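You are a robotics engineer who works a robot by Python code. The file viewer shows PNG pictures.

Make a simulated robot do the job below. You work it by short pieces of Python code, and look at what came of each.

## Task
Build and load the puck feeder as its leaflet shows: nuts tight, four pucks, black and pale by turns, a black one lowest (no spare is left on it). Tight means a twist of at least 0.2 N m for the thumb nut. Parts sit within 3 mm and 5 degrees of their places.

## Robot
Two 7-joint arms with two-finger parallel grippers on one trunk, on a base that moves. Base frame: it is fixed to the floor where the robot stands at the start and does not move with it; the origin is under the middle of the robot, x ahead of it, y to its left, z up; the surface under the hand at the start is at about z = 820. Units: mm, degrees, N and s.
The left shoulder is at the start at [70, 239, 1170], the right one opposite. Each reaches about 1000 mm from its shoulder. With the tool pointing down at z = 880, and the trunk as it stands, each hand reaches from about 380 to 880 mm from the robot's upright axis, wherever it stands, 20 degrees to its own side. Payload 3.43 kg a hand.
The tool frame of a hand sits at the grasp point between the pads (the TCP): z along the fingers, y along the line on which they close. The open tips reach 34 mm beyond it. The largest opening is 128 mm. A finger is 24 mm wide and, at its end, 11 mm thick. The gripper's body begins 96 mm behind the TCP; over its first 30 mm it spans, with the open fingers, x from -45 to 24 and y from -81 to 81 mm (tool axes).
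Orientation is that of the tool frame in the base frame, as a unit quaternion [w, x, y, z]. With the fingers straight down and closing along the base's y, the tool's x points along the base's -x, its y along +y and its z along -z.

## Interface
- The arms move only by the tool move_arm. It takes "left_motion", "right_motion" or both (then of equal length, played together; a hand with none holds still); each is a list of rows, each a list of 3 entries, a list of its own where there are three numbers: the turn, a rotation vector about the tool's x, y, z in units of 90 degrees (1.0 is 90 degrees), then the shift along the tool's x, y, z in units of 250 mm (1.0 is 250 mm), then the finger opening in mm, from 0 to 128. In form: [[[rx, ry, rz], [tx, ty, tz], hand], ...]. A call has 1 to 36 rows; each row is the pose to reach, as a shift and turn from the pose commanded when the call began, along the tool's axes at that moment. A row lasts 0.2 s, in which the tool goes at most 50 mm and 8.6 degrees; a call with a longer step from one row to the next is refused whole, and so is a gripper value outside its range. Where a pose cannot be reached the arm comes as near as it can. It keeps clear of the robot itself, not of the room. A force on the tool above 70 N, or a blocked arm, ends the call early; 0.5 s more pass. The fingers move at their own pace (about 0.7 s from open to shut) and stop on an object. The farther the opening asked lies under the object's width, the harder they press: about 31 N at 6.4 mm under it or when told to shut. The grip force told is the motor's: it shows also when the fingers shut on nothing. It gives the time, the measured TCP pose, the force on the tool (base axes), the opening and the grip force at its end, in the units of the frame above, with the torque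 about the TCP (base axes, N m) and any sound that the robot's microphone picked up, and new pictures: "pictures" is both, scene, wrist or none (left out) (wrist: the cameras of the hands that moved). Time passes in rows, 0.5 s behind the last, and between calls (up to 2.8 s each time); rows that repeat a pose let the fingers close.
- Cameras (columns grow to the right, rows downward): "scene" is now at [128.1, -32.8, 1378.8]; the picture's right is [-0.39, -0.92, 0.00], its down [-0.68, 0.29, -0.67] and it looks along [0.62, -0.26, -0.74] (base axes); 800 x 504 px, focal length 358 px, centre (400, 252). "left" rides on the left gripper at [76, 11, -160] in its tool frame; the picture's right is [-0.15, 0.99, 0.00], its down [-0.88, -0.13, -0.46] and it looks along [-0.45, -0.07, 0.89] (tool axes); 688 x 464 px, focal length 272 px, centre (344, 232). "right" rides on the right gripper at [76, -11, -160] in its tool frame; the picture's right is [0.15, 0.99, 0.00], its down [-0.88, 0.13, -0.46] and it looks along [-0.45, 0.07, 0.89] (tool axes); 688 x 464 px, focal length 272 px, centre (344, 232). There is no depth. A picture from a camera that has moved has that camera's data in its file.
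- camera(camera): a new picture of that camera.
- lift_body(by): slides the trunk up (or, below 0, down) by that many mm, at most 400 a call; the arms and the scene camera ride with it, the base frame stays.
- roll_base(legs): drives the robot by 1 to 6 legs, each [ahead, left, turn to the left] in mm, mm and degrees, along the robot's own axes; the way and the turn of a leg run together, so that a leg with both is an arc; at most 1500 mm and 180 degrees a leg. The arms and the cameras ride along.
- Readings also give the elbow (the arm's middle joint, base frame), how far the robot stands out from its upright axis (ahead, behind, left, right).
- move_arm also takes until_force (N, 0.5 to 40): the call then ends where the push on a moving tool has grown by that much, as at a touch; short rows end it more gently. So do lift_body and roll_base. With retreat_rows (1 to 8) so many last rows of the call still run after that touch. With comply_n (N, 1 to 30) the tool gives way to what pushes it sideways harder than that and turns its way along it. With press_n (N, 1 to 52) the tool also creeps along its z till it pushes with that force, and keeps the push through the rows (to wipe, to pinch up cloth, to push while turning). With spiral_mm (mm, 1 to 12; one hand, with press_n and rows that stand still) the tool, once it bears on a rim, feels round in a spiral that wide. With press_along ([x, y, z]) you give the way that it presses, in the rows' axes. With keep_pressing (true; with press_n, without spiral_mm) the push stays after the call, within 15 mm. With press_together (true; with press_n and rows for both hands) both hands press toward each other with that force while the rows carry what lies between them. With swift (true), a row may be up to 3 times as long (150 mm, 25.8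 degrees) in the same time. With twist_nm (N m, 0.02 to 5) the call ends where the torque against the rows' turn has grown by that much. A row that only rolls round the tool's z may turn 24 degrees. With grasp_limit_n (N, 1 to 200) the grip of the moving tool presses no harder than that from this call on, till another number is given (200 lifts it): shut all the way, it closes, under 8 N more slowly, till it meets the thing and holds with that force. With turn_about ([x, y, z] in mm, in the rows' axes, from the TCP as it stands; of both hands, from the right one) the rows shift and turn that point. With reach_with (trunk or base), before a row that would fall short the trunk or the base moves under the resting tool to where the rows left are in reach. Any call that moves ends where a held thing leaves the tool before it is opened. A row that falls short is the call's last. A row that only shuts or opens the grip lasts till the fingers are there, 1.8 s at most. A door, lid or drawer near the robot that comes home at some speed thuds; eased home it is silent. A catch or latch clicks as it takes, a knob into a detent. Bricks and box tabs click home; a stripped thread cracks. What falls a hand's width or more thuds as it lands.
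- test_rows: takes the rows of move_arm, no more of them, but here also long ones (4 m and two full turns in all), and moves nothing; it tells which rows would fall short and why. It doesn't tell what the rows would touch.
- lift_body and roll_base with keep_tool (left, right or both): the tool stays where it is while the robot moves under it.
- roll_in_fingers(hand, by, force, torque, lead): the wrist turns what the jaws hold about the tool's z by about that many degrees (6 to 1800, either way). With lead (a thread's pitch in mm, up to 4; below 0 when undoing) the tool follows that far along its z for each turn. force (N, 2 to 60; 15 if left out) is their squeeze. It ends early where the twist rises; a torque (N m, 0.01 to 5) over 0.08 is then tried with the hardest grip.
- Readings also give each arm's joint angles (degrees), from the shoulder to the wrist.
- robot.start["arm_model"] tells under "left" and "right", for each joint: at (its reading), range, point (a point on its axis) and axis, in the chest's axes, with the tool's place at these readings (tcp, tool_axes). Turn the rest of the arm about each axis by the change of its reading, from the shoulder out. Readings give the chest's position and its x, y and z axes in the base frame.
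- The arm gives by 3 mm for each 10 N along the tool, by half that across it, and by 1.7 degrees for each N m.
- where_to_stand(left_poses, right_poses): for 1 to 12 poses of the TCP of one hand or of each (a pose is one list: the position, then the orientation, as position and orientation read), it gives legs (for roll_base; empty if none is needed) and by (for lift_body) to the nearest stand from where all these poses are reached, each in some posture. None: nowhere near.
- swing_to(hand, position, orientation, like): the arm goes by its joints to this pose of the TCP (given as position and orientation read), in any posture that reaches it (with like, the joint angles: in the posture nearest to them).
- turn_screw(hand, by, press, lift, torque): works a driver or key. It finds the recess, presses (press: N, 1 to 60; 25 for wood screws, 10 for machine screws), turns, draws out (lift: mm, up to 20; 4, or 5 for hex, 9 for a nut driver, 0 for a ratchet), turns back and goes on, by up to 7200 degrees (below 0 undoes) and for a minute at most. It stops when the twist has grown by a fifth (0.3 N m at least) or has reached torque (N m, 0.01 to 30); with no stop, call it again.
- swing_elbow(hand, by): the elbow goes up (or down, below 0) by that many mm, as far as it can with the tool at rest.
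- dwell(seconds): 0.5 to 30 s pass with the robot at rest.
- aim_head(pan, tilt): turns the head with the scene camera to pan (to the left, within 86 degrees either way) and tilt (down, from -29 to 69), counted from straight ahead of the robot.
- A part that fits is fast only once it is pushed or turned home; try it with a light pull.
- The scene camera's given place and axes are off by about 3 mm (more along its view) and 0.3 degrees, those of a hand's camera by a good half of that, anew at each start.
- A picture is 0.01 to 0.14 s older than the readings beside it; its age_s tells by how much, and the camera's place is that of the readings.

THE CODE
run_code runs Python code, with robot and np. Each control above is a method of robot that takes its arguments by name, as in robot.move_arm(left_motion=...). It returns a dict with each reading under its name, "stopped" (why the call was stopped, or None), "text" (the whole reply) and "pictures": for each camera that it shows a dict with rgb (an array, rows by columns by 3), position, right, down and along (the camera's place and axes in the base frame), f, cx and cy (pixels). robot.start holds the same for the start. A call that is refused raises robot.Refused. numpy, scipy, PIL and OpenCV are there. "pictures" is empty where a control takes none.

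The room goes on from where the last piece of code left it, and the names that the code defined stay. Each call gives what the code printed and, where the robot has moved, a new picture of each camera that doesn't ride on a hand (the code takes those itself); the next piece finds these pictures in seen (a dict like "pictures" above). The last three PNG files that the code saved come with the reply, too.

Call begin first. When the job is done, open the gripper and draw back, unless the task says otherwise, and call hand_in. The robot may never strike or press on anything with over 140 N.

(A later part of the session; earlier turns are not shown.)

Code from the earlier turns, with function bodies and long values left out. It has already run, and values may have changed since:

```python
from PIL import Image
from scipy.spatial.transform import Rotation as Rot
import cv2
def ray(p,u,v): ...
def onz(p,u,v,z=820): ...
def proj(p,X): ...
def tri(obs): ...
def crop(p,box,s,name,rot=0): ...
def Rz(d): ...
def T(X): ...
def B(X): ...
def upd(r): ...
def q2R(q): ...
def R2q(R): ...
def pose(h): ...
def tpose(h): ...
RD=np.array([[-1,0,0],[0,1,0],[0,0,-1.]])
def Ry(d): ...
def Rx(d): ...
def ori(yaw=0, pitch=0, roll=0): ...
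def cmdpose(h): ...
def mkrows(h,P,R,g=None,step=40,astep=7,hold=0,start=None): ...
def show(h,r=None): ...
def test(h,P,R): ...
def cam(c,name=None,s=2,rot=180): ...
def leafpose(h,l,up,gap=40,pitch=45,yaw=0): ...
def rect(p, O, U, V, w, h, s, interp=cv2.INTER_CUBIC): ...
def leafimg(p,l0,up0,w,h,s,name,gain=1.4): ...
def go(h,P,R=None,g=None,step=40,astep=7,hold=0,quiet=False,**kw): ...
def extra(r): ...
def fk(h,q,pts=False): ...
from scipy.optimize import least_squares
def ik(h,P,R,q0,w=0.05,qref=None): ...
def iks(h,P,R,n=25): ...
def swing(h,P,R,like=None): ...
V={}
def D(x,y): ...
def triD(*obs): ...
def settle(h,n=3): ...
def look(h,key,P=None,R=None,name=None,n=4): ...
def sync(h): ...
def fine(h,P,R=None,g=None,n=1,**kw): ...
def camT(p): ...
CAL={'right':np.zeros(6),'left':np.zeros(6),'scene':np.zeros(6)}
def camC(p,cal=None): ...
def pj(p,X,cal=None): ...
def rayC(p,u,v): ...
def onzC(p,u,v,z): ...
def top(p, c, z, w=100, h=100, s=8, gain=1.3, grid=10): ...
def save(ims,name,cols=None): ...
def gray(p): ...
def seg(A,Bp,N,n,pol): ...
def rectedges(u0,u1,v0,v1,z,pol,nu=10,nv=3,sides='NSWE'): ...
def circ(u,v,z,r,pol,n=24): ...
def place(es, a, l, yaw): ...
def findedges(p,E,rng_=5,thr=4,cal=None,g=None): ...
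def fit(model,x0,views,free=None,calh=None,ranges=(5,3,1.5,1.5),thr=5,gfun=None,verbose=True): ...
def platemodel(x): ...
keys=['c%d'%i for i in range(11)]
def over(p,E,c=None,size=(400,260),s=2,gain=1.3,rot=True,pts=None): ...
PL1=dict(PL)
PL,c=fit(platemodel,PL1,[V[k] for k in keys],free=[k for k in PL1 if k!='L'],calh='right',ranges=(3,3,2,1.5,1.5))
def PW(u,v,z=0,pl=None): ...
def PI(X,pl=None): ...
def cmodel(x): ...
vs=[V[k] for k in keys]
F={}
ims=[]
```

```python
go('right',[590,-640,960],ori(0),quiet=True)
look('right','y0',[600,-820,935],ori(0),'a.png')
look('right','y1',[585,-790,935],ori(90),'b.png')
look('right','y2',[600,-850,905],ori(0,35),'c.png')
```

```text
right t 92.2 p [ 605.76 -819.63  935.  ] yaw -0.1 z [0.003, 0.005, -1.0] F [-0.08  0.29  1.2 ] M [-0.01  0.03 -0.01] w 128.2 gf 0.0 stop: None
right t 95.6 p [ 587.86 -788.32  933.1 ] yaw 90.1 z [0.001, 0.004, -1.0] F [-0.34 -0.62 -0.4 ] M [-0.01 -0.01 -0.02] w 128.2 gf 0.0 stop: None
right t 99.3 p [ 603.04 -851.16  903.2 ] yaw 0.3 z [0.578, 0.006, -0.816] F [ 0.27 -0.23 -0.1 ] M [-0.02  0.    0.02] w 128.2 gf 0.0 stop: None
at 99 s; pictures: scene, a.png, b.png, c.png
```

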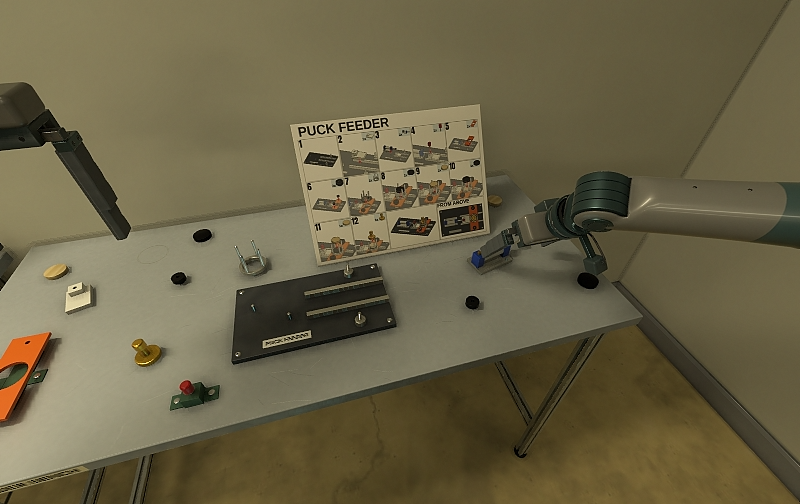

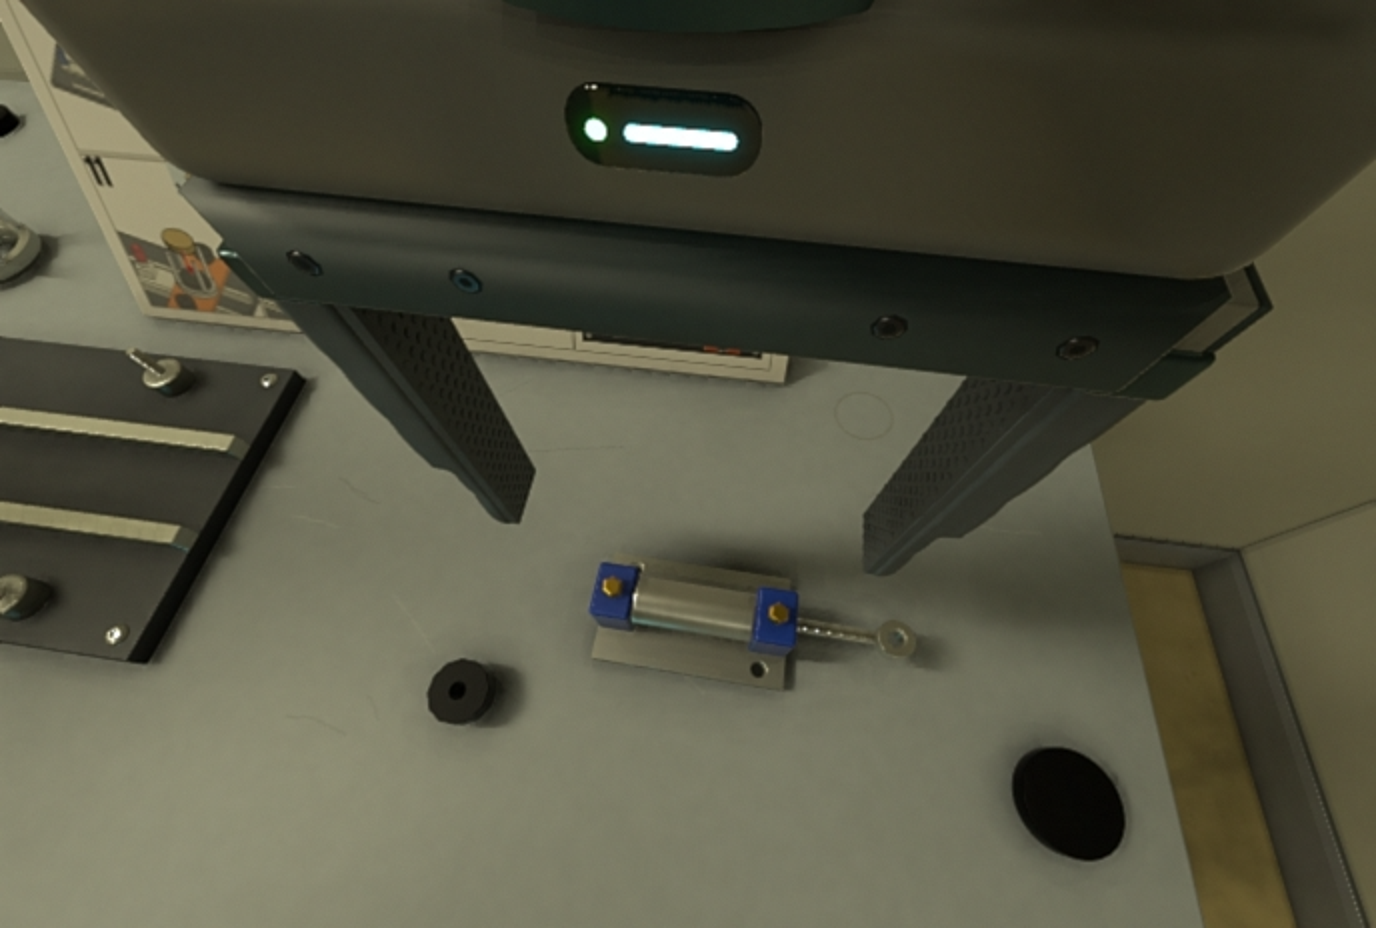

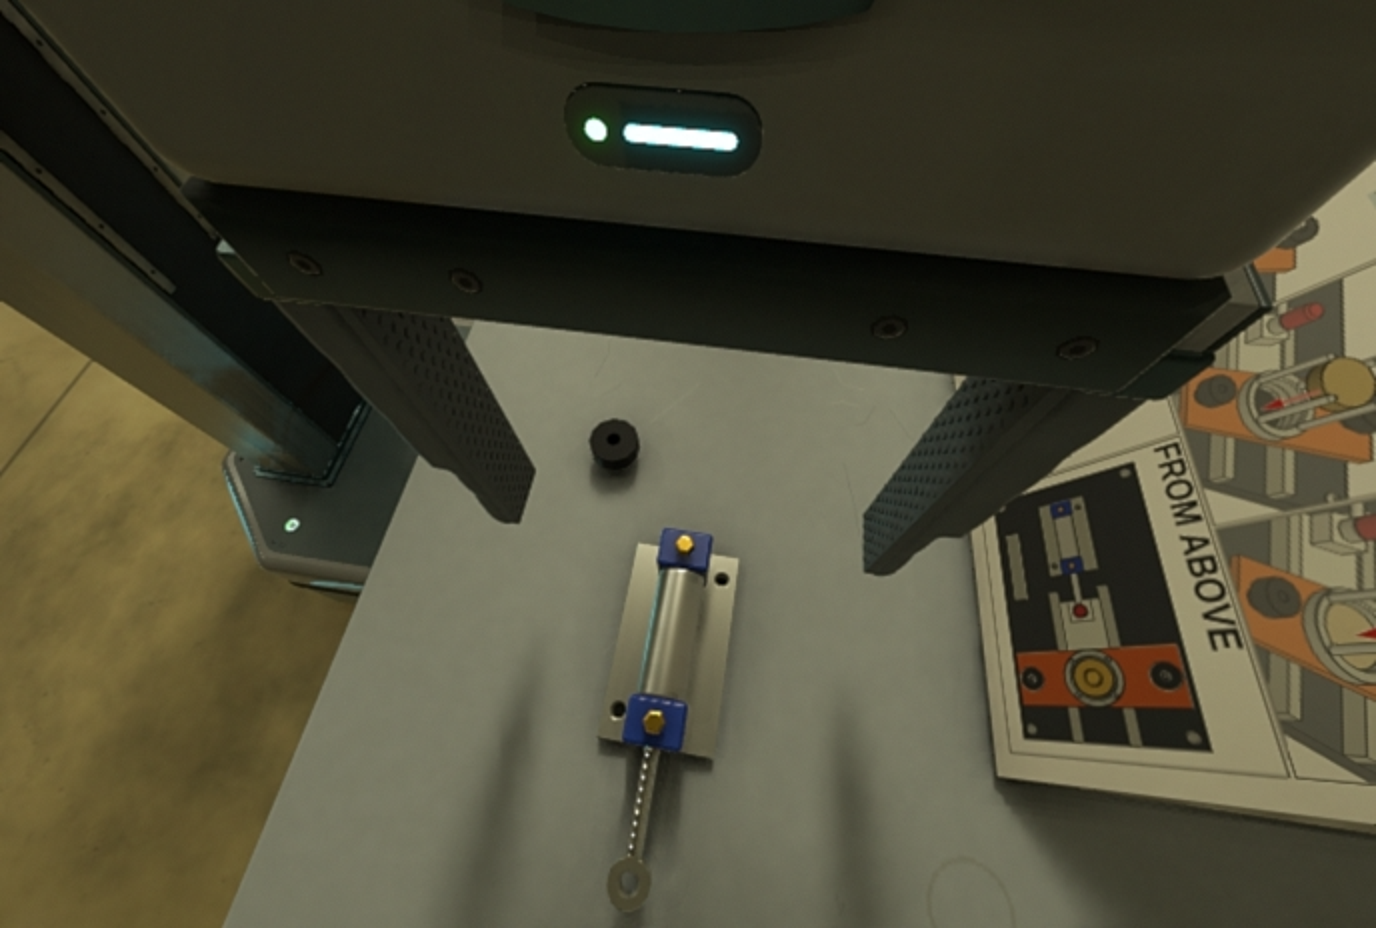

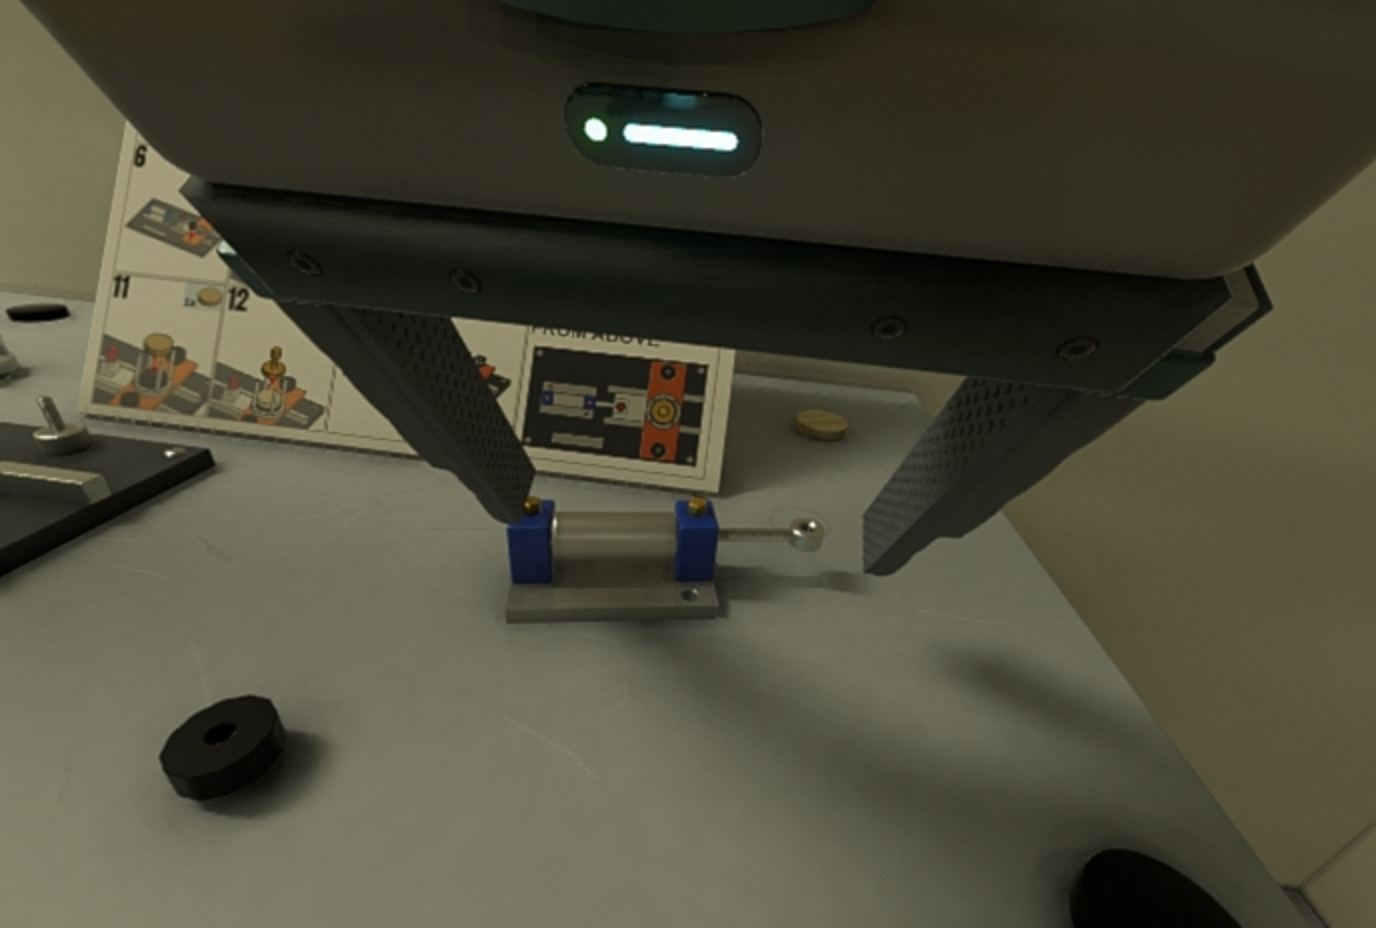

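```python
def triC(*obs):
    A=np.zeros((3,3));b=np.zeros(3)
    for k,x,y in obs:
        o,d=rayC(V[k],*D(x,y));M=np.eye(3)-np.outer(d,d);A+=M;b+=M@o
    X=np.linalg.solve(A,b)
    return X,round(float(max(np.abs(pj(V[k],X)-D(x,y)).max() for k,x,y in obs)),2)
print('hole2',*triC(('y0',759,669),('y1',618,708),('y2',689,595)))
print('eye',*triC(('y0',896,637),('y1',629,884),('y2',807,526)))
print('brassL',*triC(('y0',611,585),('y1',684,543),('y2',532,501)))
print('brassR',*triC(('y0',778,611),('y1',653,721),('y2',697,502)))
print('cFL',*triC(('y0',592,657),('y1',638,543),('y2',507,611)))
print('cFR',*triC(('y0',785,688),('y1',599,738),('y2',718,607)))
print('blueR FR top',*triC(('y0',795,644),('y1',622,745),('y2',718,529)))
print('nut',*triC(('y0',457,690),('y1',613,439),('y2',220,733)))
print('hole1',onzC(V['y1'],*D(721,579),828))
```

```text
hole2 [ 565.99 -853.83  886.05] 10.23
eye [ 580.45 -893.58  906.62] 18.56
brassL [ 583.74 -797.31  900.04] 9.44
brassR [ 581.4  -855.35  908.15] 8.72
cFL [ 562.3  -792.77  874.19] 15.66
cFR [ 561.12 -863.32  887.49] 11.23
blueR FR top [ 572.3  -862.63  905.81] 9.83
nut [ 536.54 -723.29  839.04] 0.63
hole1 [ 603.89 -789.11  828.  ]
at 99 s; pictures: none, as the robot has not moved
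```

```python
print('hole2',*triC(('y0',759,669),('y1',618,708)))
print('eye',*triC(('y0',896,637),('y1',629,884)))
print('brassL',*triC(('y0',611,585),('y1',684,543)))
print('brassR',*triC(('y0',778,611),('y1',653,721)))
print('cFL',*triC(('y0',592,657),('y1',638,543)))
print('cFR',*triC(('y0',785,688),('y1',599,738)))
print('blueR FR top',*triC(('y0',795,644),('y1',622,745)))
print('y2:',onzC(V['y2'],*D(689,595),828),onzC(V['y2'],*D(507,622),820),onzC(V['y2'],*D(718,618),820))
p=cam('scene'); crop(p,(420,200,620,330),6,'a.png')
P,R=tpose('right')
for sx in (-12,12):
    for sy in (-64,64): print(P+R@[sx,sy,34])
```

```text
hole2 [ 565.05 -855.01  834.05] 0.2
eye [ 583.45 -911.51  853.37] 0.99
brassL [ 585.14 -786.93  869.54] 0.07
brassR [ 583.9  -858.1   869.12] 0.55
cFL [ 559.7  -778.14  832.92] 0.19
cFR [ 558.89 -867.76  831.14] 0.05
blueR FR top [ 573.06 -867.51  860.59] 1.12
y2: [ 636.05 -850.87  828.  ] [ 612.43 -776.05  820.  ] [ 632.82 -864.95  820.  ]
[ 632.84 -914.92  882.15]
[ 632.15 -786.92  882.66]
[ 613.26 -914.97  868.27]
[ 612.57 -786.97  868.78]
at 99 s; pictures: a.png
```

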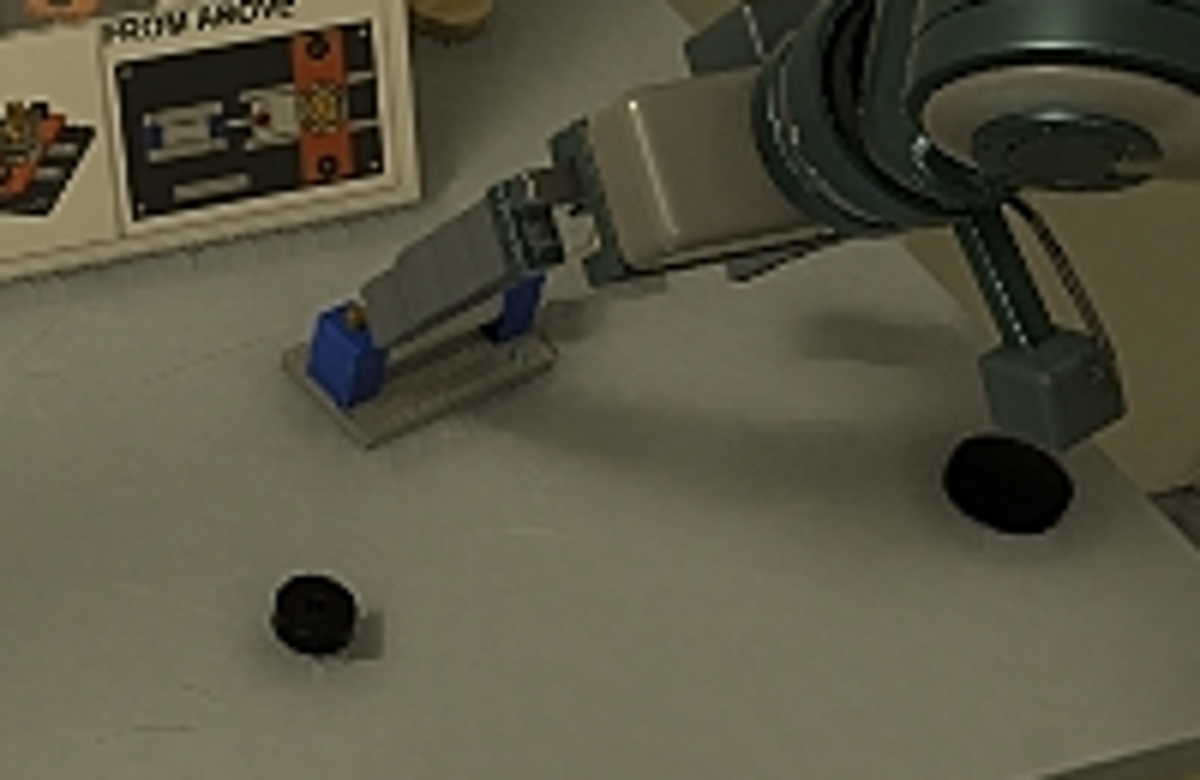

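```python
P,R=tpose('right'); sync('right')
go('right',P+[-15,0,15],R,step=8)
go('right',P+[-15,0,70],R)
look('right','y0',[650,-820,950],ori(0),'a.png')
look('right','y1',[630,-790,945],ori(95),'b.png')
```

```text
right t 100.4 p [ 588.56 -848.09  917.9 ] yaw 0.3 z [0.578, 0.006, -0.816] F [ 1.37  0.28 -0.7 ] M [-0.02  0.02 -0.01] w 128.2 gf 0.1 stop: None
right t 101.3 p [ 585.96 -847.37  973.9 ] yaw 0.3 z [0.578, 0.006, -0.816] F [ 0.32 -0.01  0.1 ] M [ 0.   -0.01 -0.03] w 128.2 gf 0.1 stop: None
right t 103.4 p [ 649.79 -819.54  951.8 ] yaw -0.2 z [-0.003, 0.004, -1.0] F [-1.06  0.43  0.2 ] M [ 0.02  0.01 -0.01] w 128.2 gf 0.0 stop: None
right t 107.0 p [ 630.23 -787.87  944.  ] yaw 94.8 z [-0.007, 0.0, -1.0] F [0.38 0.11 1.  ] M [-0.02  0.02  0.01] w 128.2 gf 0.1 stop: None
at 107 s; pictures: scene, a.png, b.png
```

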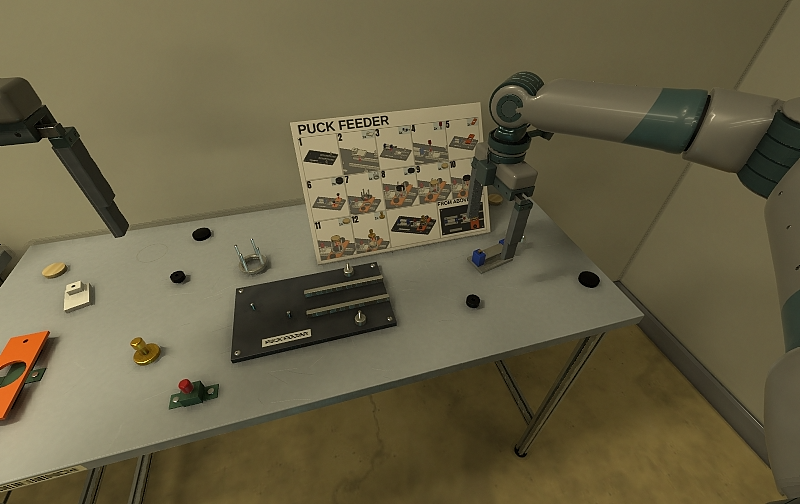

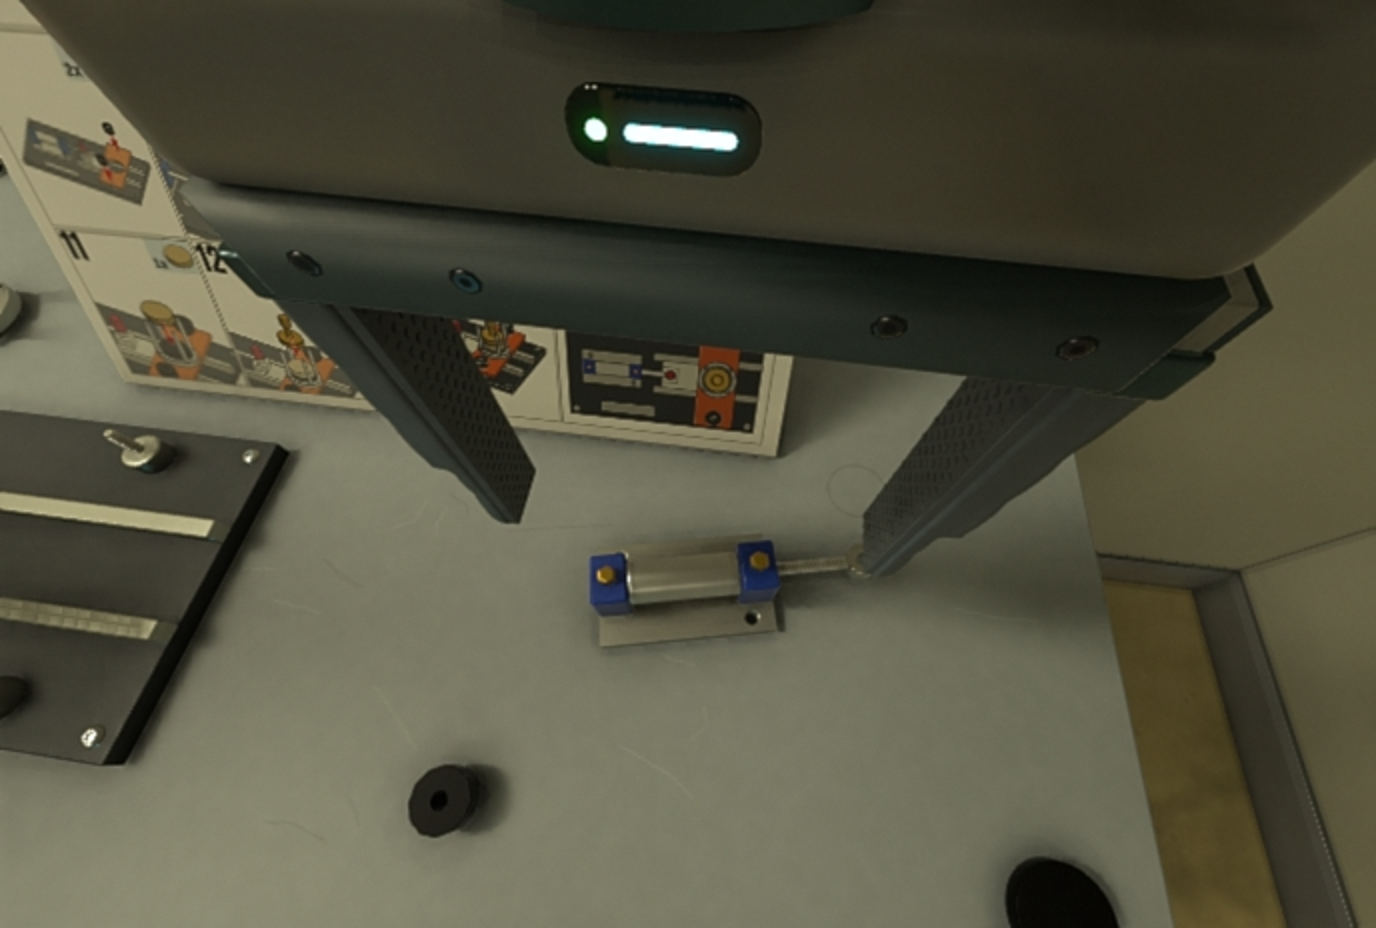

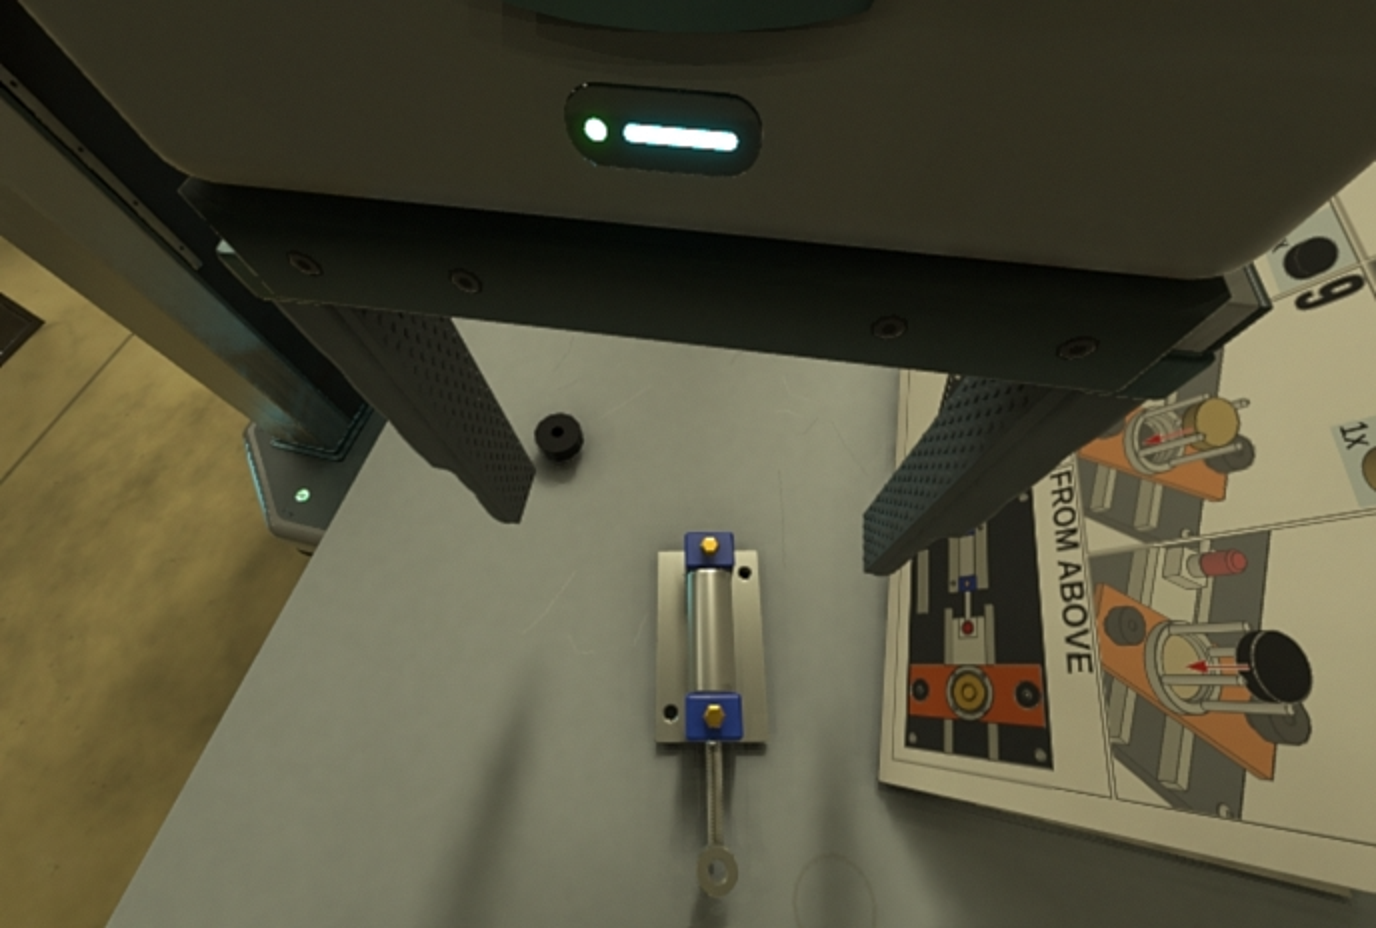

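```python
print('hole2',*triC(('y0',752,618),('y1',670,711)))
print('brassL',*triC(('y0',606,573),('y1',709,544)))
print('brassR',*triC(('y0',759,560),('y1',714,715)))
print('cFL',*triC(('y0',599,645),('y1',657,551)))
print('cFR',*triC(('y0',779,630),('y1',656,743)))
def cylmodel(x):
    es=circ(-x['hu'],x['hv'],x['zb'],x['hr'],-1,12)+circ(x['hu'],-x['hv'],x['zb'],x['hr'],-1,12)
    es+=rectedges(-x['bu'],x['bu'],-x['bv'],x['bv'],x['zb'],0,8,6)
    es+=circ(x['eu'],0,x['ze'],x['er'],0,16)+circ(x['eu'],0,x['ze'],x['ei'],0,10)
    return place(es,x['a'],x['l'],x['yaw'])
h2=triC(('y0',752,618),('y1',670,711))[0]; h1=onzC(V['y1'],*D(744,572),h2[2]); print(h1,h2,np.linalg.norm(h1-h2))
c=(h1+h2)/2
CY0=dict(a=c[0],l=c[1],yaw=13,hu=33.5,hv=19,hr=3.3,zb=h2[2],bu=45,bv=26,eu=90,ze=856,er=8,ei=3.5)
CY=fit(cylmodel,CY0,[V['y0'],V['y1']],ranges=(3,2,1.5,1.5),thr=3)
save([over(V[k],cylmodel(CY),size=(200,200),s=4) for k in ['y0','y1']],'a.png',2)
```

```text
hole2 [ 634.29 -851.73  830.15] 0.12
brassL [ 637.31 -780.91  868.65] 0.47
brassR [ 653.94 -850.2   865.66] 0.48
cFL [ 609.92 -778.21  832.97] 0.79
cFR [ 630.96 -866.15  826.41] 0.03
[ 656.11 -779.35  830.15] [ 634.29 -851.73  830.15] 75.59334158722093
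{'a': 645.59, 'l': -815.22, 'yaw': 13.26, 'hu': 33.29, 'hv': 19.22, 'hr': 3.1, 'zb': 826.02, 'bu': 45.76, 'bv': 26.37, 'eu': 90.31, 'ze': 852.73, 'er': 7.78, 'ei': 3.92} n 139 med 0.181
at 107 s; pictures: a.png
```

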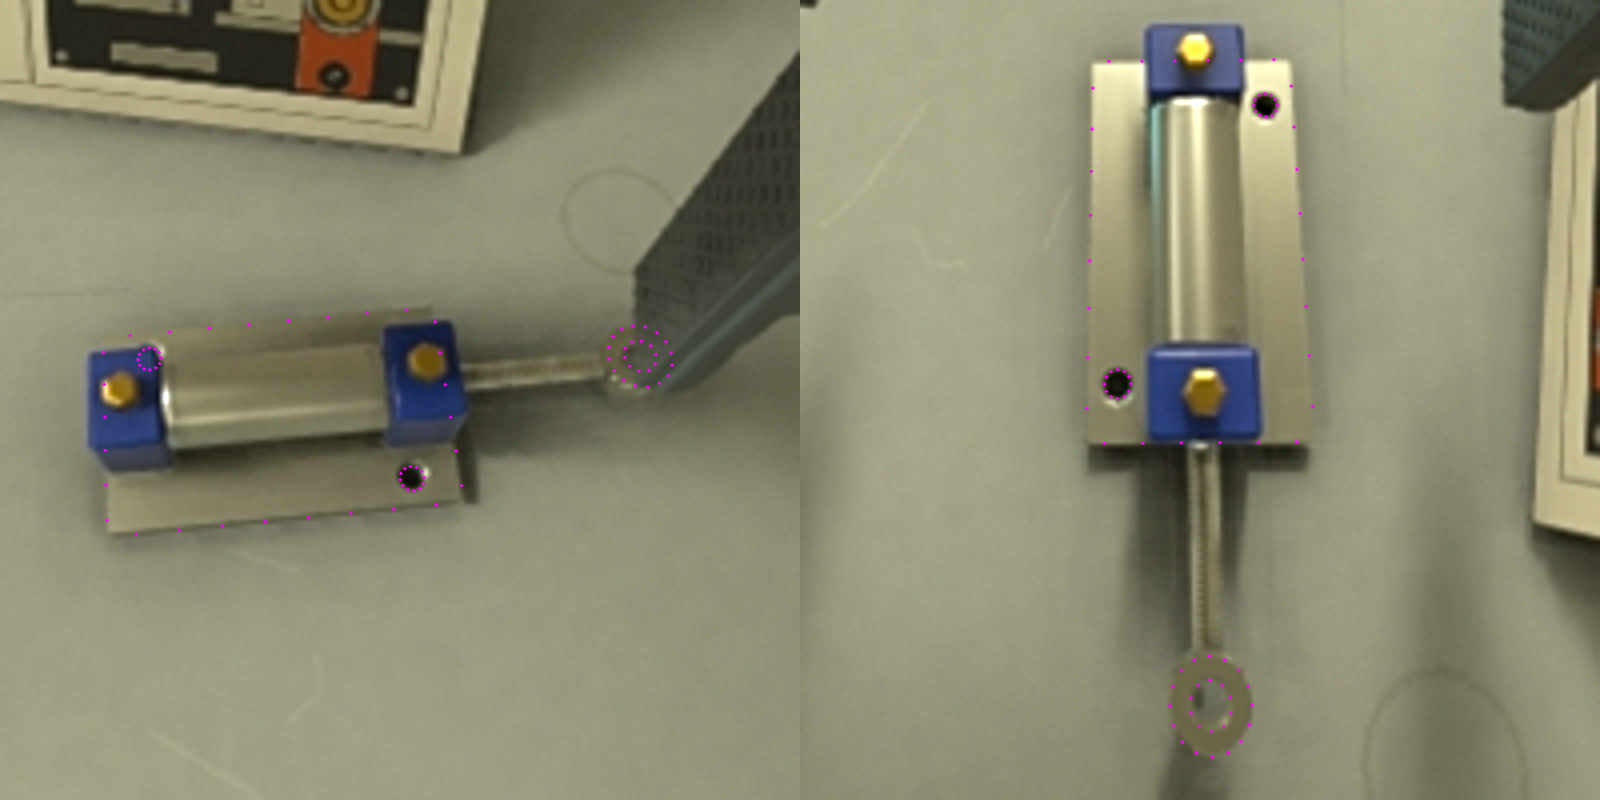

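```python
go('right',[520,-850,1030],ori(0))
sync('left')
go('left',[600,-300,1020],ori(0))
look('left','l0',[640,-420,945],ori(0))
look('left','l1',[610,-400,945],ori(-40))
look('left','l2',[610,-400,945],ori(90))
look('left','l3',[590,-420,945],ori(180))
look('left','l4',[610,-430,945],ori(260))
look('left','l5',[600,-420,945],ori(130))
look('left','l6',[610,-420,935],ori(0,25))
look('left','l7',[630,-420,945],ori(0,-15))
look('left','l8',[610,-400,960],ori(0,0,20))
look('left','l9',[610,-440,960],ori(0,0,-20))
look('left','l10',[620,-420,1030],ori(0))
lk=['l%d'%i for i in range(11)]
PLl,c=fit(platemodel,PL,[V[k] for k in lk],free=[k for k in PL if k!='L'],calh='left',ranges=(4,3,3,2,1.5,1.5))
CAL['left']=c
for k in lk: print(k,end=' '); x=fit(platemodel,PLl,[V[k]],free=['a','l','yaw'],ranges=(2,1.5),verbose=False); print(np.array([x['a']-PLl['a'],x['l']-PLl['l'],x['yaw']-PLl['yaw']]))
save([over(V[k],platemodel(PLl)) for k in ['l0','l2','l3','l6']],'a.png',2)
```

```text
right t 110.3 p [ 518.27 -849.07 1028.8 ] yaw -0.4 z [0.002, 0.002, -1.0] F [0.48 0.14 0.6 ] M [ 0.02 -0.07 -0.01] w 128.2 gf 0.2 stop: None
left t 112.0 p [ 598.18 -298.51 1021.6 ] yaw 0.1 z [0.0, -0.002, -1.0] F [-0.17 -0.15 -0.5 ] M [ 0.01  0.   -0.02] w 128.3 gf 0.0 stop: None
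left t 113.9 p [ 640.77 -417.82  945.6 ] yaw 0.1 z [0.0, -0.002, -1.0] F [-0.23 -0.27 -0.3 ] M [-0.01  0.03 -0.01] w 128.3 gf 0.0 stop: None
left t 115.9 p [ 608.94 -398.97  943.4 ] yaw -40.3 z [0.004, 0.001, -1.0] F [-0.19 -0.05 -0.7 ] M [-0.05  0.02  0.02] w 128.3 gf 0.1 stop: None
left t 120.6 p [ 608.14 -399.09  945.4 ] yaw 89.7 z [-0.001, -0.002, -1.0] F [-0.5  -0.45  0.7 ] M [ 0.03 -0.02  0.01] w 128.3 gf 0.1 stop: None
left t 124.1 p [ 587.57 -420.4   946.1 ] yaw 179.8 z [0.004, 0.003, -1.0] F [ 0.29  0.08 -0.3 ] M [ 0.02 -0.02 -0.01] w 128.3 gf 0.2 stop: None
left t 127.4 p [ 610.1  -430.24  945.8 ] yaw -100.2 z [-0.005, 0.01, -1.0] F [ 0.66 -0.13  0.2 ] M [-0.01 -0.01  0.  ] w 128.3 gf 0.0 stop: None
left t 132.1 p [ 599.78 -420.58  946.4 ] yaw 130.0 z [-0.005, 0.006, -1.0] F [ 0.53 -1.51 -0.2 ] M [ 0.02 -0.03 -0.01] w 128.3 gf 0.0 stop: None
left t 136.8 p [ 607.94 -418.58  934.8 ] yaw -0.1 z [0.427, 0.002, -0.904] F [-0.14 -0.25 -0.1 ] M [-0.    0.01 -0.03] w 128.3 gf 0.0 stop: None
left t 139.0 p [ 627.65 -420.28  945.4 ] yaw -0.1 z [-0.26, 0.0, -0.966] F [ 0.33 -1.15  0.2 ] M [0.   0.03 0.03] w 128.3 gf 0.0 stop: None
left t 140.6 p [ 607.78 -399.3   961.  ] yaw -0.1 z [-0.001, 0.342, -0.94] F [ 0.26  0.18 -0.2 ] M [ 0.01  0.03 -0.01] w 128.3 gf 0.1 stop: None
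left t 142.7 p [ 607.42 -440.24  960.7 ] yaw -0.1 z [0.001, -0.342, -0.94] F [ 0.15 -0.17 -0.5 ] M [-0.01 -0.    0.  ] w 128.3 gf 0.0 stop: None
left t 144.2 p [ 618.34 -420.42 1028.5 ] yaw -0.1 z [0.002, 0.002, -1.0] F [ 0.6   0.07 -0.8 ] M [ 0.03 -0.02 -0.03] w 128.3 gf 0.0 stop: None
{'a': 608.05, 'l': -404.19, 'yaw': 0.57, 'L': 161.0, 'g': 21.41, 'w': 9.41, 'zr': 842.46, 'lu0': -82.16, 'lu1': 2.71, 'lv0': -72.59, 'lv1': -56.41, 'zl': 831.94, 'pu0': -134.3, 'pu1': 159.75, 'pv': 84.85, 'zp': 829.63} n 1181 med 0.225 [-1.5  -0.29  4.85 -0.1  -0.16  0.02]
l0 [-0.45  0.31  0.2 ]
l1 [0.98 0.   0.1 ]
l2 [-1.46  0.26  0.07]
l3 [ 0.12 -1.1  -0.06]
l4 [-0.22  0.42  0.03]
l5 [ 0.15 -2.25 -0.02]
l6 [ 0.04 -0.13 -0.03]
l7 [0.43 1.68 0.03]
l8 [-0.05  1.04  0.02]
l9 [-0.   -0.23 -0.01]
l10 [-0.12 -0.    0.06]
at 144 s; pictures: scene, a.png
```

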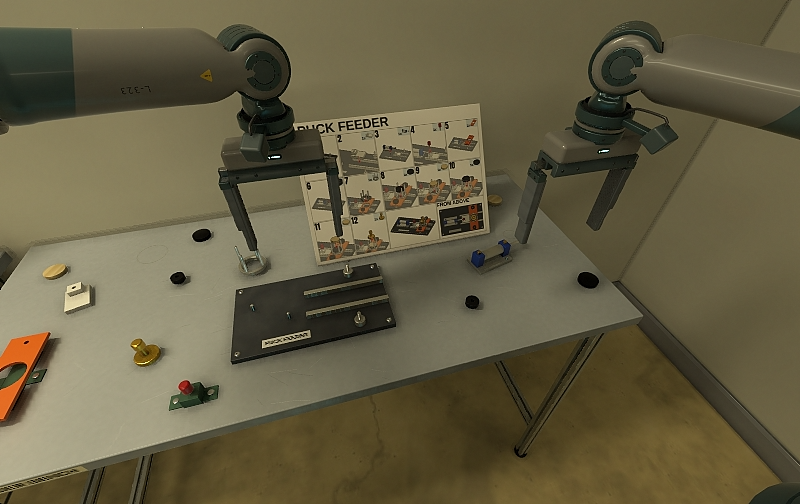

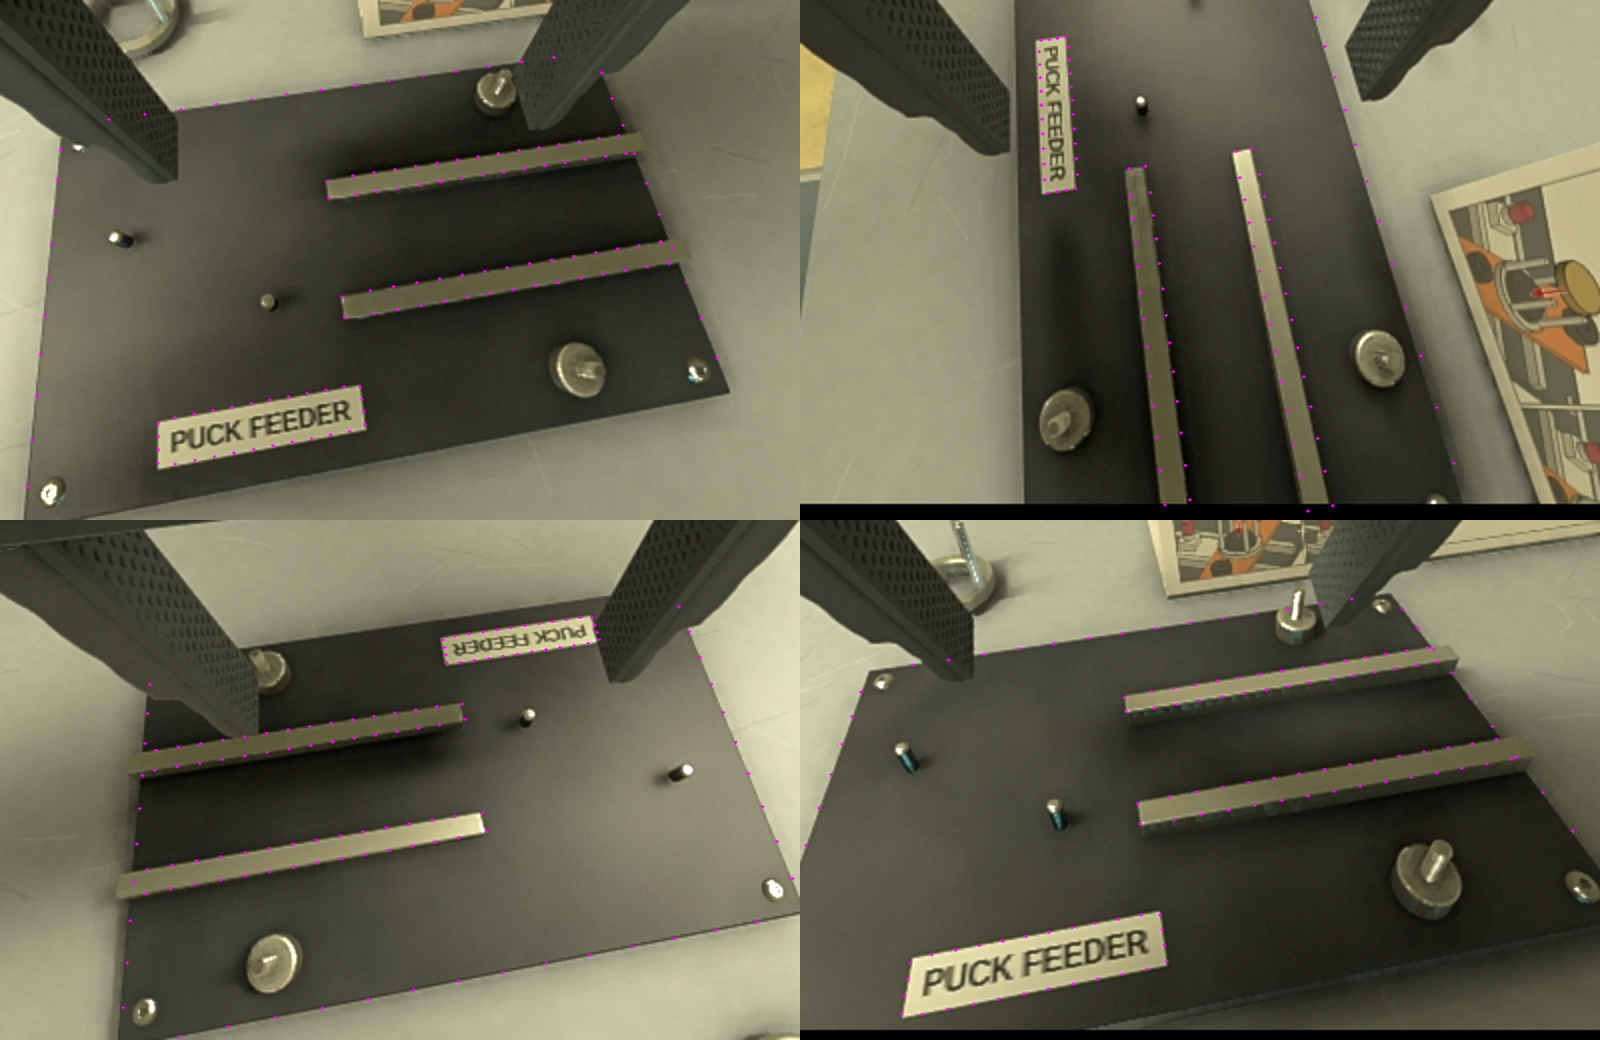

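```python
def lockview(p,model,x,cal0,ranges=(4,3,2,1.5,1.5),thr=5,sig=np.array([3,3,3,.5,.5,.5])):
    E=model(x); d=np.zeros(6)
    for rg in ranges:
        q,n,ok=findedges(p,E,rg,thr,cal0+d)
        s=least_squares(lambda z:np.r_[((pj(p,E[0],cal0+z)-q)*n).sum(1)[ok],z/sig*0.3],d,loss='cauchy',f_scale=0.3 if rg<3 else 0.8); d=s.x
    q,n,ok=findedges(p,E,1.5,thr,cal0+d)
    res=((pj(p,E[0],cal0+d)-q)*n).sum(1)
    return (q,n,ok&(np.abs(res)<0.7)),d,np.median(np.abs(res[ok]))
OBS={}
for k in keys+lk:
    p=V[k]; o,d,m=lockview(p,platemodel,PL,CAL['right'] if k[0]=='c' else np.zeros(6)); OBS[k]=o; print(k,o[2].sum(),round(m,2),d,p['age_s'])
def bundle(ks,sp=0.3,sr=0.08):
    free=[k for k in PL if k!='L']; nf=len(free)
    def f(z):
        x=dict(PL); x.update(zip(free,z)); X=platemodel(x)[0]; r=[]
        cal={'right':z[nf:nf+6],'left':z[nf+6:nf+12]}
        for i,k in enumerate(ks):
            d=z[nf+12+6*i:nf+18+6*i]; q,n,ok=OBS[k]
            r.append(((pj(V[k],X,cal[V[k]['hand']]+d)-q)*n).sum(1)[ok]/0.35)
            r.append(d/np.array([sp]*3+[sr]*3))
        for h in cal: r.append(cal[h]/np.array([2,2,2,.2,.2,.2]))
        return np.concatenate(r)
    z0=np.r_[[PL[k] for k in free],np.zeros(12+6*len(ks))]
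    s=least_squares(f,z0)
    x=dict(PL); x.update(zip(free,s.x)); print({k:round(float(v),2) for k,v in x.items()}); print(s.x[nf:nf+6],s.x[nf+6:nf+12],s.cost)
    return x,s.x[nf:nf+6],s.x[nf+6:nf+12],s.x[nf+12:].reshape(-1,6)
x,cr,cl,dd=bundle(keys+lk); print(dd)
```

```text
c0 115 0.08 [ 1.11 -1.07 -0.68 -0.26 -0.16 -0.11] 0.044
c1 86 0.09 [ 0.56 -1.52  0.11 -0.35 -0.08 -0.1 ] 0.029
c2 114 0.1 [ 1.06 -1.24  0.12 -0.26 -0.17 -0.04] 0.031
c3 92 0.21 [ 1.46 -1.38  0.08 -0.43 -0.39 -0.26] 0.032
c4 102 0.09 [ 1.26 -1.13 -0.28 -0.3  -0.22  0.01] 0.035
c5 114 0.1 [ 1.75 -0.81  0.2  -0.24 -0.16 -0.12] 0.041
c6 105 0.06 [ 0.55 -0.99 -0.13 -0.27 -0.11 -0.02] 0.042
c7 118 0.09 [-0.22 -1.07 -0.51 -0.17  0.02 -0.04] 0.043
c8 105 0.09 [ 0.57 -0.92 -1.39 -0.25 -0.14 -0.04] 0.045
c9 106 0.13 [ 0.74 -1.36  0.36 -0.3  -0.19 -0.02] 0.047
c10 113 0.06 [ 0.1  -0.64 -0.17 -0.09  0.03 -0.07] 0.048
l0 116 0.09 [-2.24  3.41  2.48  0.16 -0.21  0.45] 0.041
l1 100 0.1 [-1.49  1.76  1.43  0.15 -0.19  0.31] 0.025
l2 100 0.1 [-2.9   1.94  2.45  0.12 -0.38  0.19] 0.028
l3 116 0.09 [-2.54  1.38  1.84  0.15 -0.2   0.23] 0.03
l4 103 0.07 [ 0.79  1.72  1.76  0.05 -0.45  0.31] 0.031
l5 106 0.07 [-2.46  3.6   0.26  0.2  -0.35  0.29] 0.034
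l6 116 0.12 [-1.27  3.82  2.11  0.27 -0.23  0.12] 0.037
l7 105 0.1 [-2.68  2.16  1.05  0.1  -0.32  0.32] 0.021
l8 106 0.07 [-0.91  3.25  0.4   0.06 -0.34  0.36] 0.039
l9 115 0.09 [-3.94  3.18  1.54  0.22  0.03  0.25] 0.04
l10 117 0.08 [-1.91  4.13  1.82  0.25 -0.17  0.27] 0.041
{'a': 608.62, 'l': -404.61, 'yaw': 0.52, 'L': 161.0, 'g': 21.56, 'w': 9.56, 'zr': 843.02, 'lu0': -83.02, 'lu1': 2.7, 'lv0': -73.32, 'lv1': -56.87, 'zl': 831.84, 'pu0': -135.47, 'pu1': 160.37, 'pv': 85.27, 'zp': 830.67}
[ 1.    0.15 -1.52 -0.09  0.12  0.16] [-2.37  1.43  2.64  0.02 -0.14  0.08] 299.0389016089651
[[ 0.24 -0.01 -0.4   0.01  0.02 -0.05]
 [ 0.16  0.06  0.28  0.02  0.07 -0.03]
 [ 0.17  0.01  0.58 -0.04  0.03  0.02]
 [-0.25  0.15  0.08 -0.07 -0.04 -0.06]
 [ 0.03  0.18  0.11 -0.04 -0.02  0.04]
 [ 0.51 -0.03 -0.14 -0.01  0.04  0.08]
 [-0.05  0.08  0.13 -0.02 -0.04 -0.01]
 [-0.06 -0.35 -0.03  0.11  0.03 -0.04]
 [-0.42  0.35 -0.93 -0.01 -0.04  0.01]
 [-0.39 -0.3   0.34  0.01 -0.05  0.02]
 [ 0.09 -0.13 -0.05  0.02  0.03  0.03]
 [ 0.02  0.11  0.63 -0.08 -0.01  0.12]
 [ 0.1  -0.39  0.16  0.07  0.04  0.02]
 [-0.45 -0.16  0.43  0.11 -0.16 -0.06]
 [-0.08 -0.53  0.59  0.08  0.04 -0.07]
 [ 0.74 -0.06  0.43  0.02  0.17  0.08]
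 [-0.22  0.53 -0.85 -0.04 -0.07  0.02]
 [ 0.22  0.28 -0.08 -0.03  0.07 -0.03]
 [-0.37 -0.12 -0.21  0.03 -0.17 -0.01]
 [ 0.2   0.28 -1.08 -0.07 -0.04  0.03]
 [-0.34 -0.01 -0.15 -0.04  0.05 -0.05]
 [ 0.12  0.09  0.2  -0.05  0.06 -0.02]]
at 144 s; pictures: none, as the robot has not moved
```

```python
PL=x; CAL['right']=cr; CAL['left']=cl
# camera mount in the tool frame from many readings
def toolview(p):
    h=p['hand']; q=dict(p); q.pop('_c',None); q['_c']=MOUNT[h]; return q
MS={'left':[],'right':[]}
for h in MS:
    for k in range(1):
        p=cam(h); r=settle(h,1); p=cam(h); P,R=tpose(h); o,M=camT(p)
        print(h,R.T@(o-P)); print(np.round(R.T@M,4).T.tolist())
```

```text
left [  75.73   13.17 -159.9 ]
[[-0.1474, 0.9891, 0.0044], [-0.8809, -0.1293, -0.4554], [-0.4498, -0.071, 0.8903]]
right [  74.57  -10.21 -161.3 ]
[[0.1479, 0.989, -0.0005], [-0.8794, 0.1313, -0.4576], [-0.4525, 0.0681, 0.8891]]
at 145 s; pictures: scene
```

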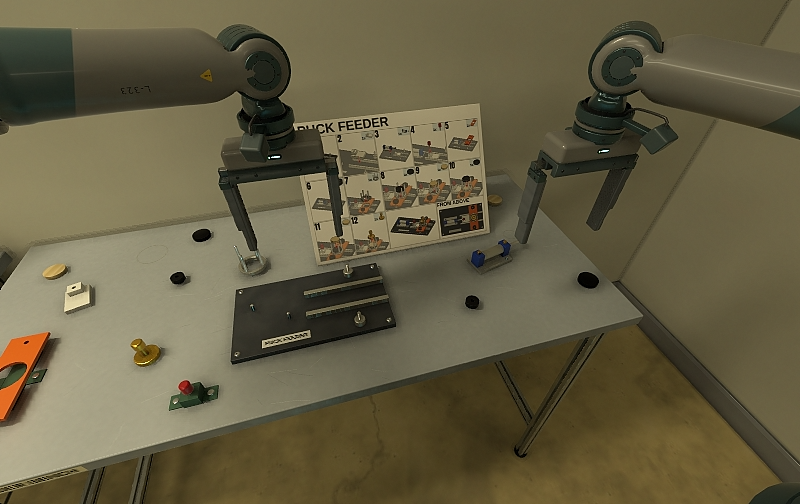

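```python
rr=robot.camera(camera='left'); print(rr.keys())
S={'left':[],'right':[]}
for k in range(8):
    d=(0.02 if k%2==0 else -0.02)
    row=[[0,0,0],[0,0,-d],128]
    r=upd(robot.move_arm(left_motion=[row]*5,right_motion=[row]*5,pictures='wrist'))
    for h in S:
        p=r['pictures'][h]; P,R=tpose(h); o,M=camT(p)
        S[h].append((P,R,o,M))
        print(h,P,Rot.from_matrix(R@RD.T).as_rotvec(degrees=True),'| cam',o,'|',R.T@(o-P),Rot.from_matrix(R.T@M).as_rotvec(degrees=True))
```

```text
dict_keys(['stopped', 'text', 'taken', 'pictures'])
left [ 617.84 -420.15 1033.9 ] [ 0.02 -0.11 -0.07] | cam [ 542.67 -408.27 1193.1 ] | [  74.87   11.83 -159.35] [-19.83 -23.06  96.37]
right [ 519.52 -850.58 1034.2 ] [ 0.02 -0.11 -0.41] | cam [ 442.79 -862.21 1194.4 ] | [  76.33  -12.14 -160.35] [-22.31 -19.14  79.89]
left [ 617.79 -419.96 1029.9 ] [ 0.02 -0.11 -0.07] | cam [ 542.94 -407.77 1189.6 ] | [  74.54   12.13 -159.84] [-19.89 -23.16  96.33]
right [ 519.17 -849.33 1029.6 ] [ 0.11  0.02 -0.41] | cam [ 442.7  -860.06 1190.1 ] | [  76.43  -10.96 -160.5 ] [-22.42 -19.24  79.86]
left [ 619.2  -419.45 1034.5 ] [ 0.02 -0.11 -0.07] | cam [ 542.78 -407.2  1195.2 ] | [  76.12   12.2  -160.85] [-19.8  -23.21  96.43]
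right [ 519.6  -849.73 1034.2 ] [ 0.11  0.02 -0.41] | cam [ 442.98 -858.83 1195.1 ] | [  76.59   -9.34 -160.9 ] [-22.38 -19.34  79.99]
left [ 618.97 -419.   1030.7 ] [ 0.02 -0.11 -0.07] | cam [ 542.12 -407.07 1190.1 ] | [  76.55   11.87 -159.55] [-19.94 -23.2   96.4 ]
right [ 516.97 -848.91 1030.1 ] [ 0.11  0.02 -0.41] | cam [ 443.03 -859.03 1190.7 ] | [  73.91  -10.33 -160.6 ] [-22.44 -19.29  79.99]
left [ 619.7 -419.  1035. ] [ 0.02 -0.11 -0.07] | cam [ 542.53 -407.79 1194.3 ] | [  76.87   11.16 -159.45] [-19.9  -23.19  96.36]
right [ 519.86 -847.37 1036.2 ] [ 0.11  0.02 -0.41] | cam [ 443.64 -858.23 1195.3 ] | [  76.19  -11.1  -159.1 ] [-22.32 -19.25  79.88]
left [ 620.2  -420.42 1029.8 ] [ 0.02 -0.11 -0.07] | cam [ 542.38 -406.89 1189.4 ] | [  77.52   13.47 -159.75] [-19.82 -23.24  96.35]
right [ 519.41 -848.33 1029.4 ] [ 0.11  0.02 -0.41] | cam [ 442.36 -858.49 1189.8 ] | [  77.01  -10.4  -160.4 ] [-22.49 -19.31  79.89]
left [ 618.63 -418.89 1033.9 ] [ 0.02 -0.11 -0.07] | cam [ 543.7  -406.42 1194.6 ] | [  74.62   12.42 -160.84] [-19.87 -23.26  96.39]
right [ 519.86 -849.55 1035.  ] [ 0.11  0.02 -0.41] | cam [ 443.03 -859.03 1195.6 ] | [  76.8    -9.71 -160.6 ] [-22.39 -19.26  79.99]
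left [ 618.27 -419.82 1029.9 ] [ 0.02 -0.11 -0.07] | cam [ 542.48 -407.59 1190.6 ] | [  75.49   12.18 -160.85] [-19.88 -23.07  96.28]
right [ 518.75 -848.2  1028.7 ] [ 0.11  0.02 -0.41] | cam [ 443.64 -859.69 1189.3 ] | [  75.07  -11.71 -160.6 ] [-22.39 -19.31  79.92]
at 154 s; pictures: scene
```

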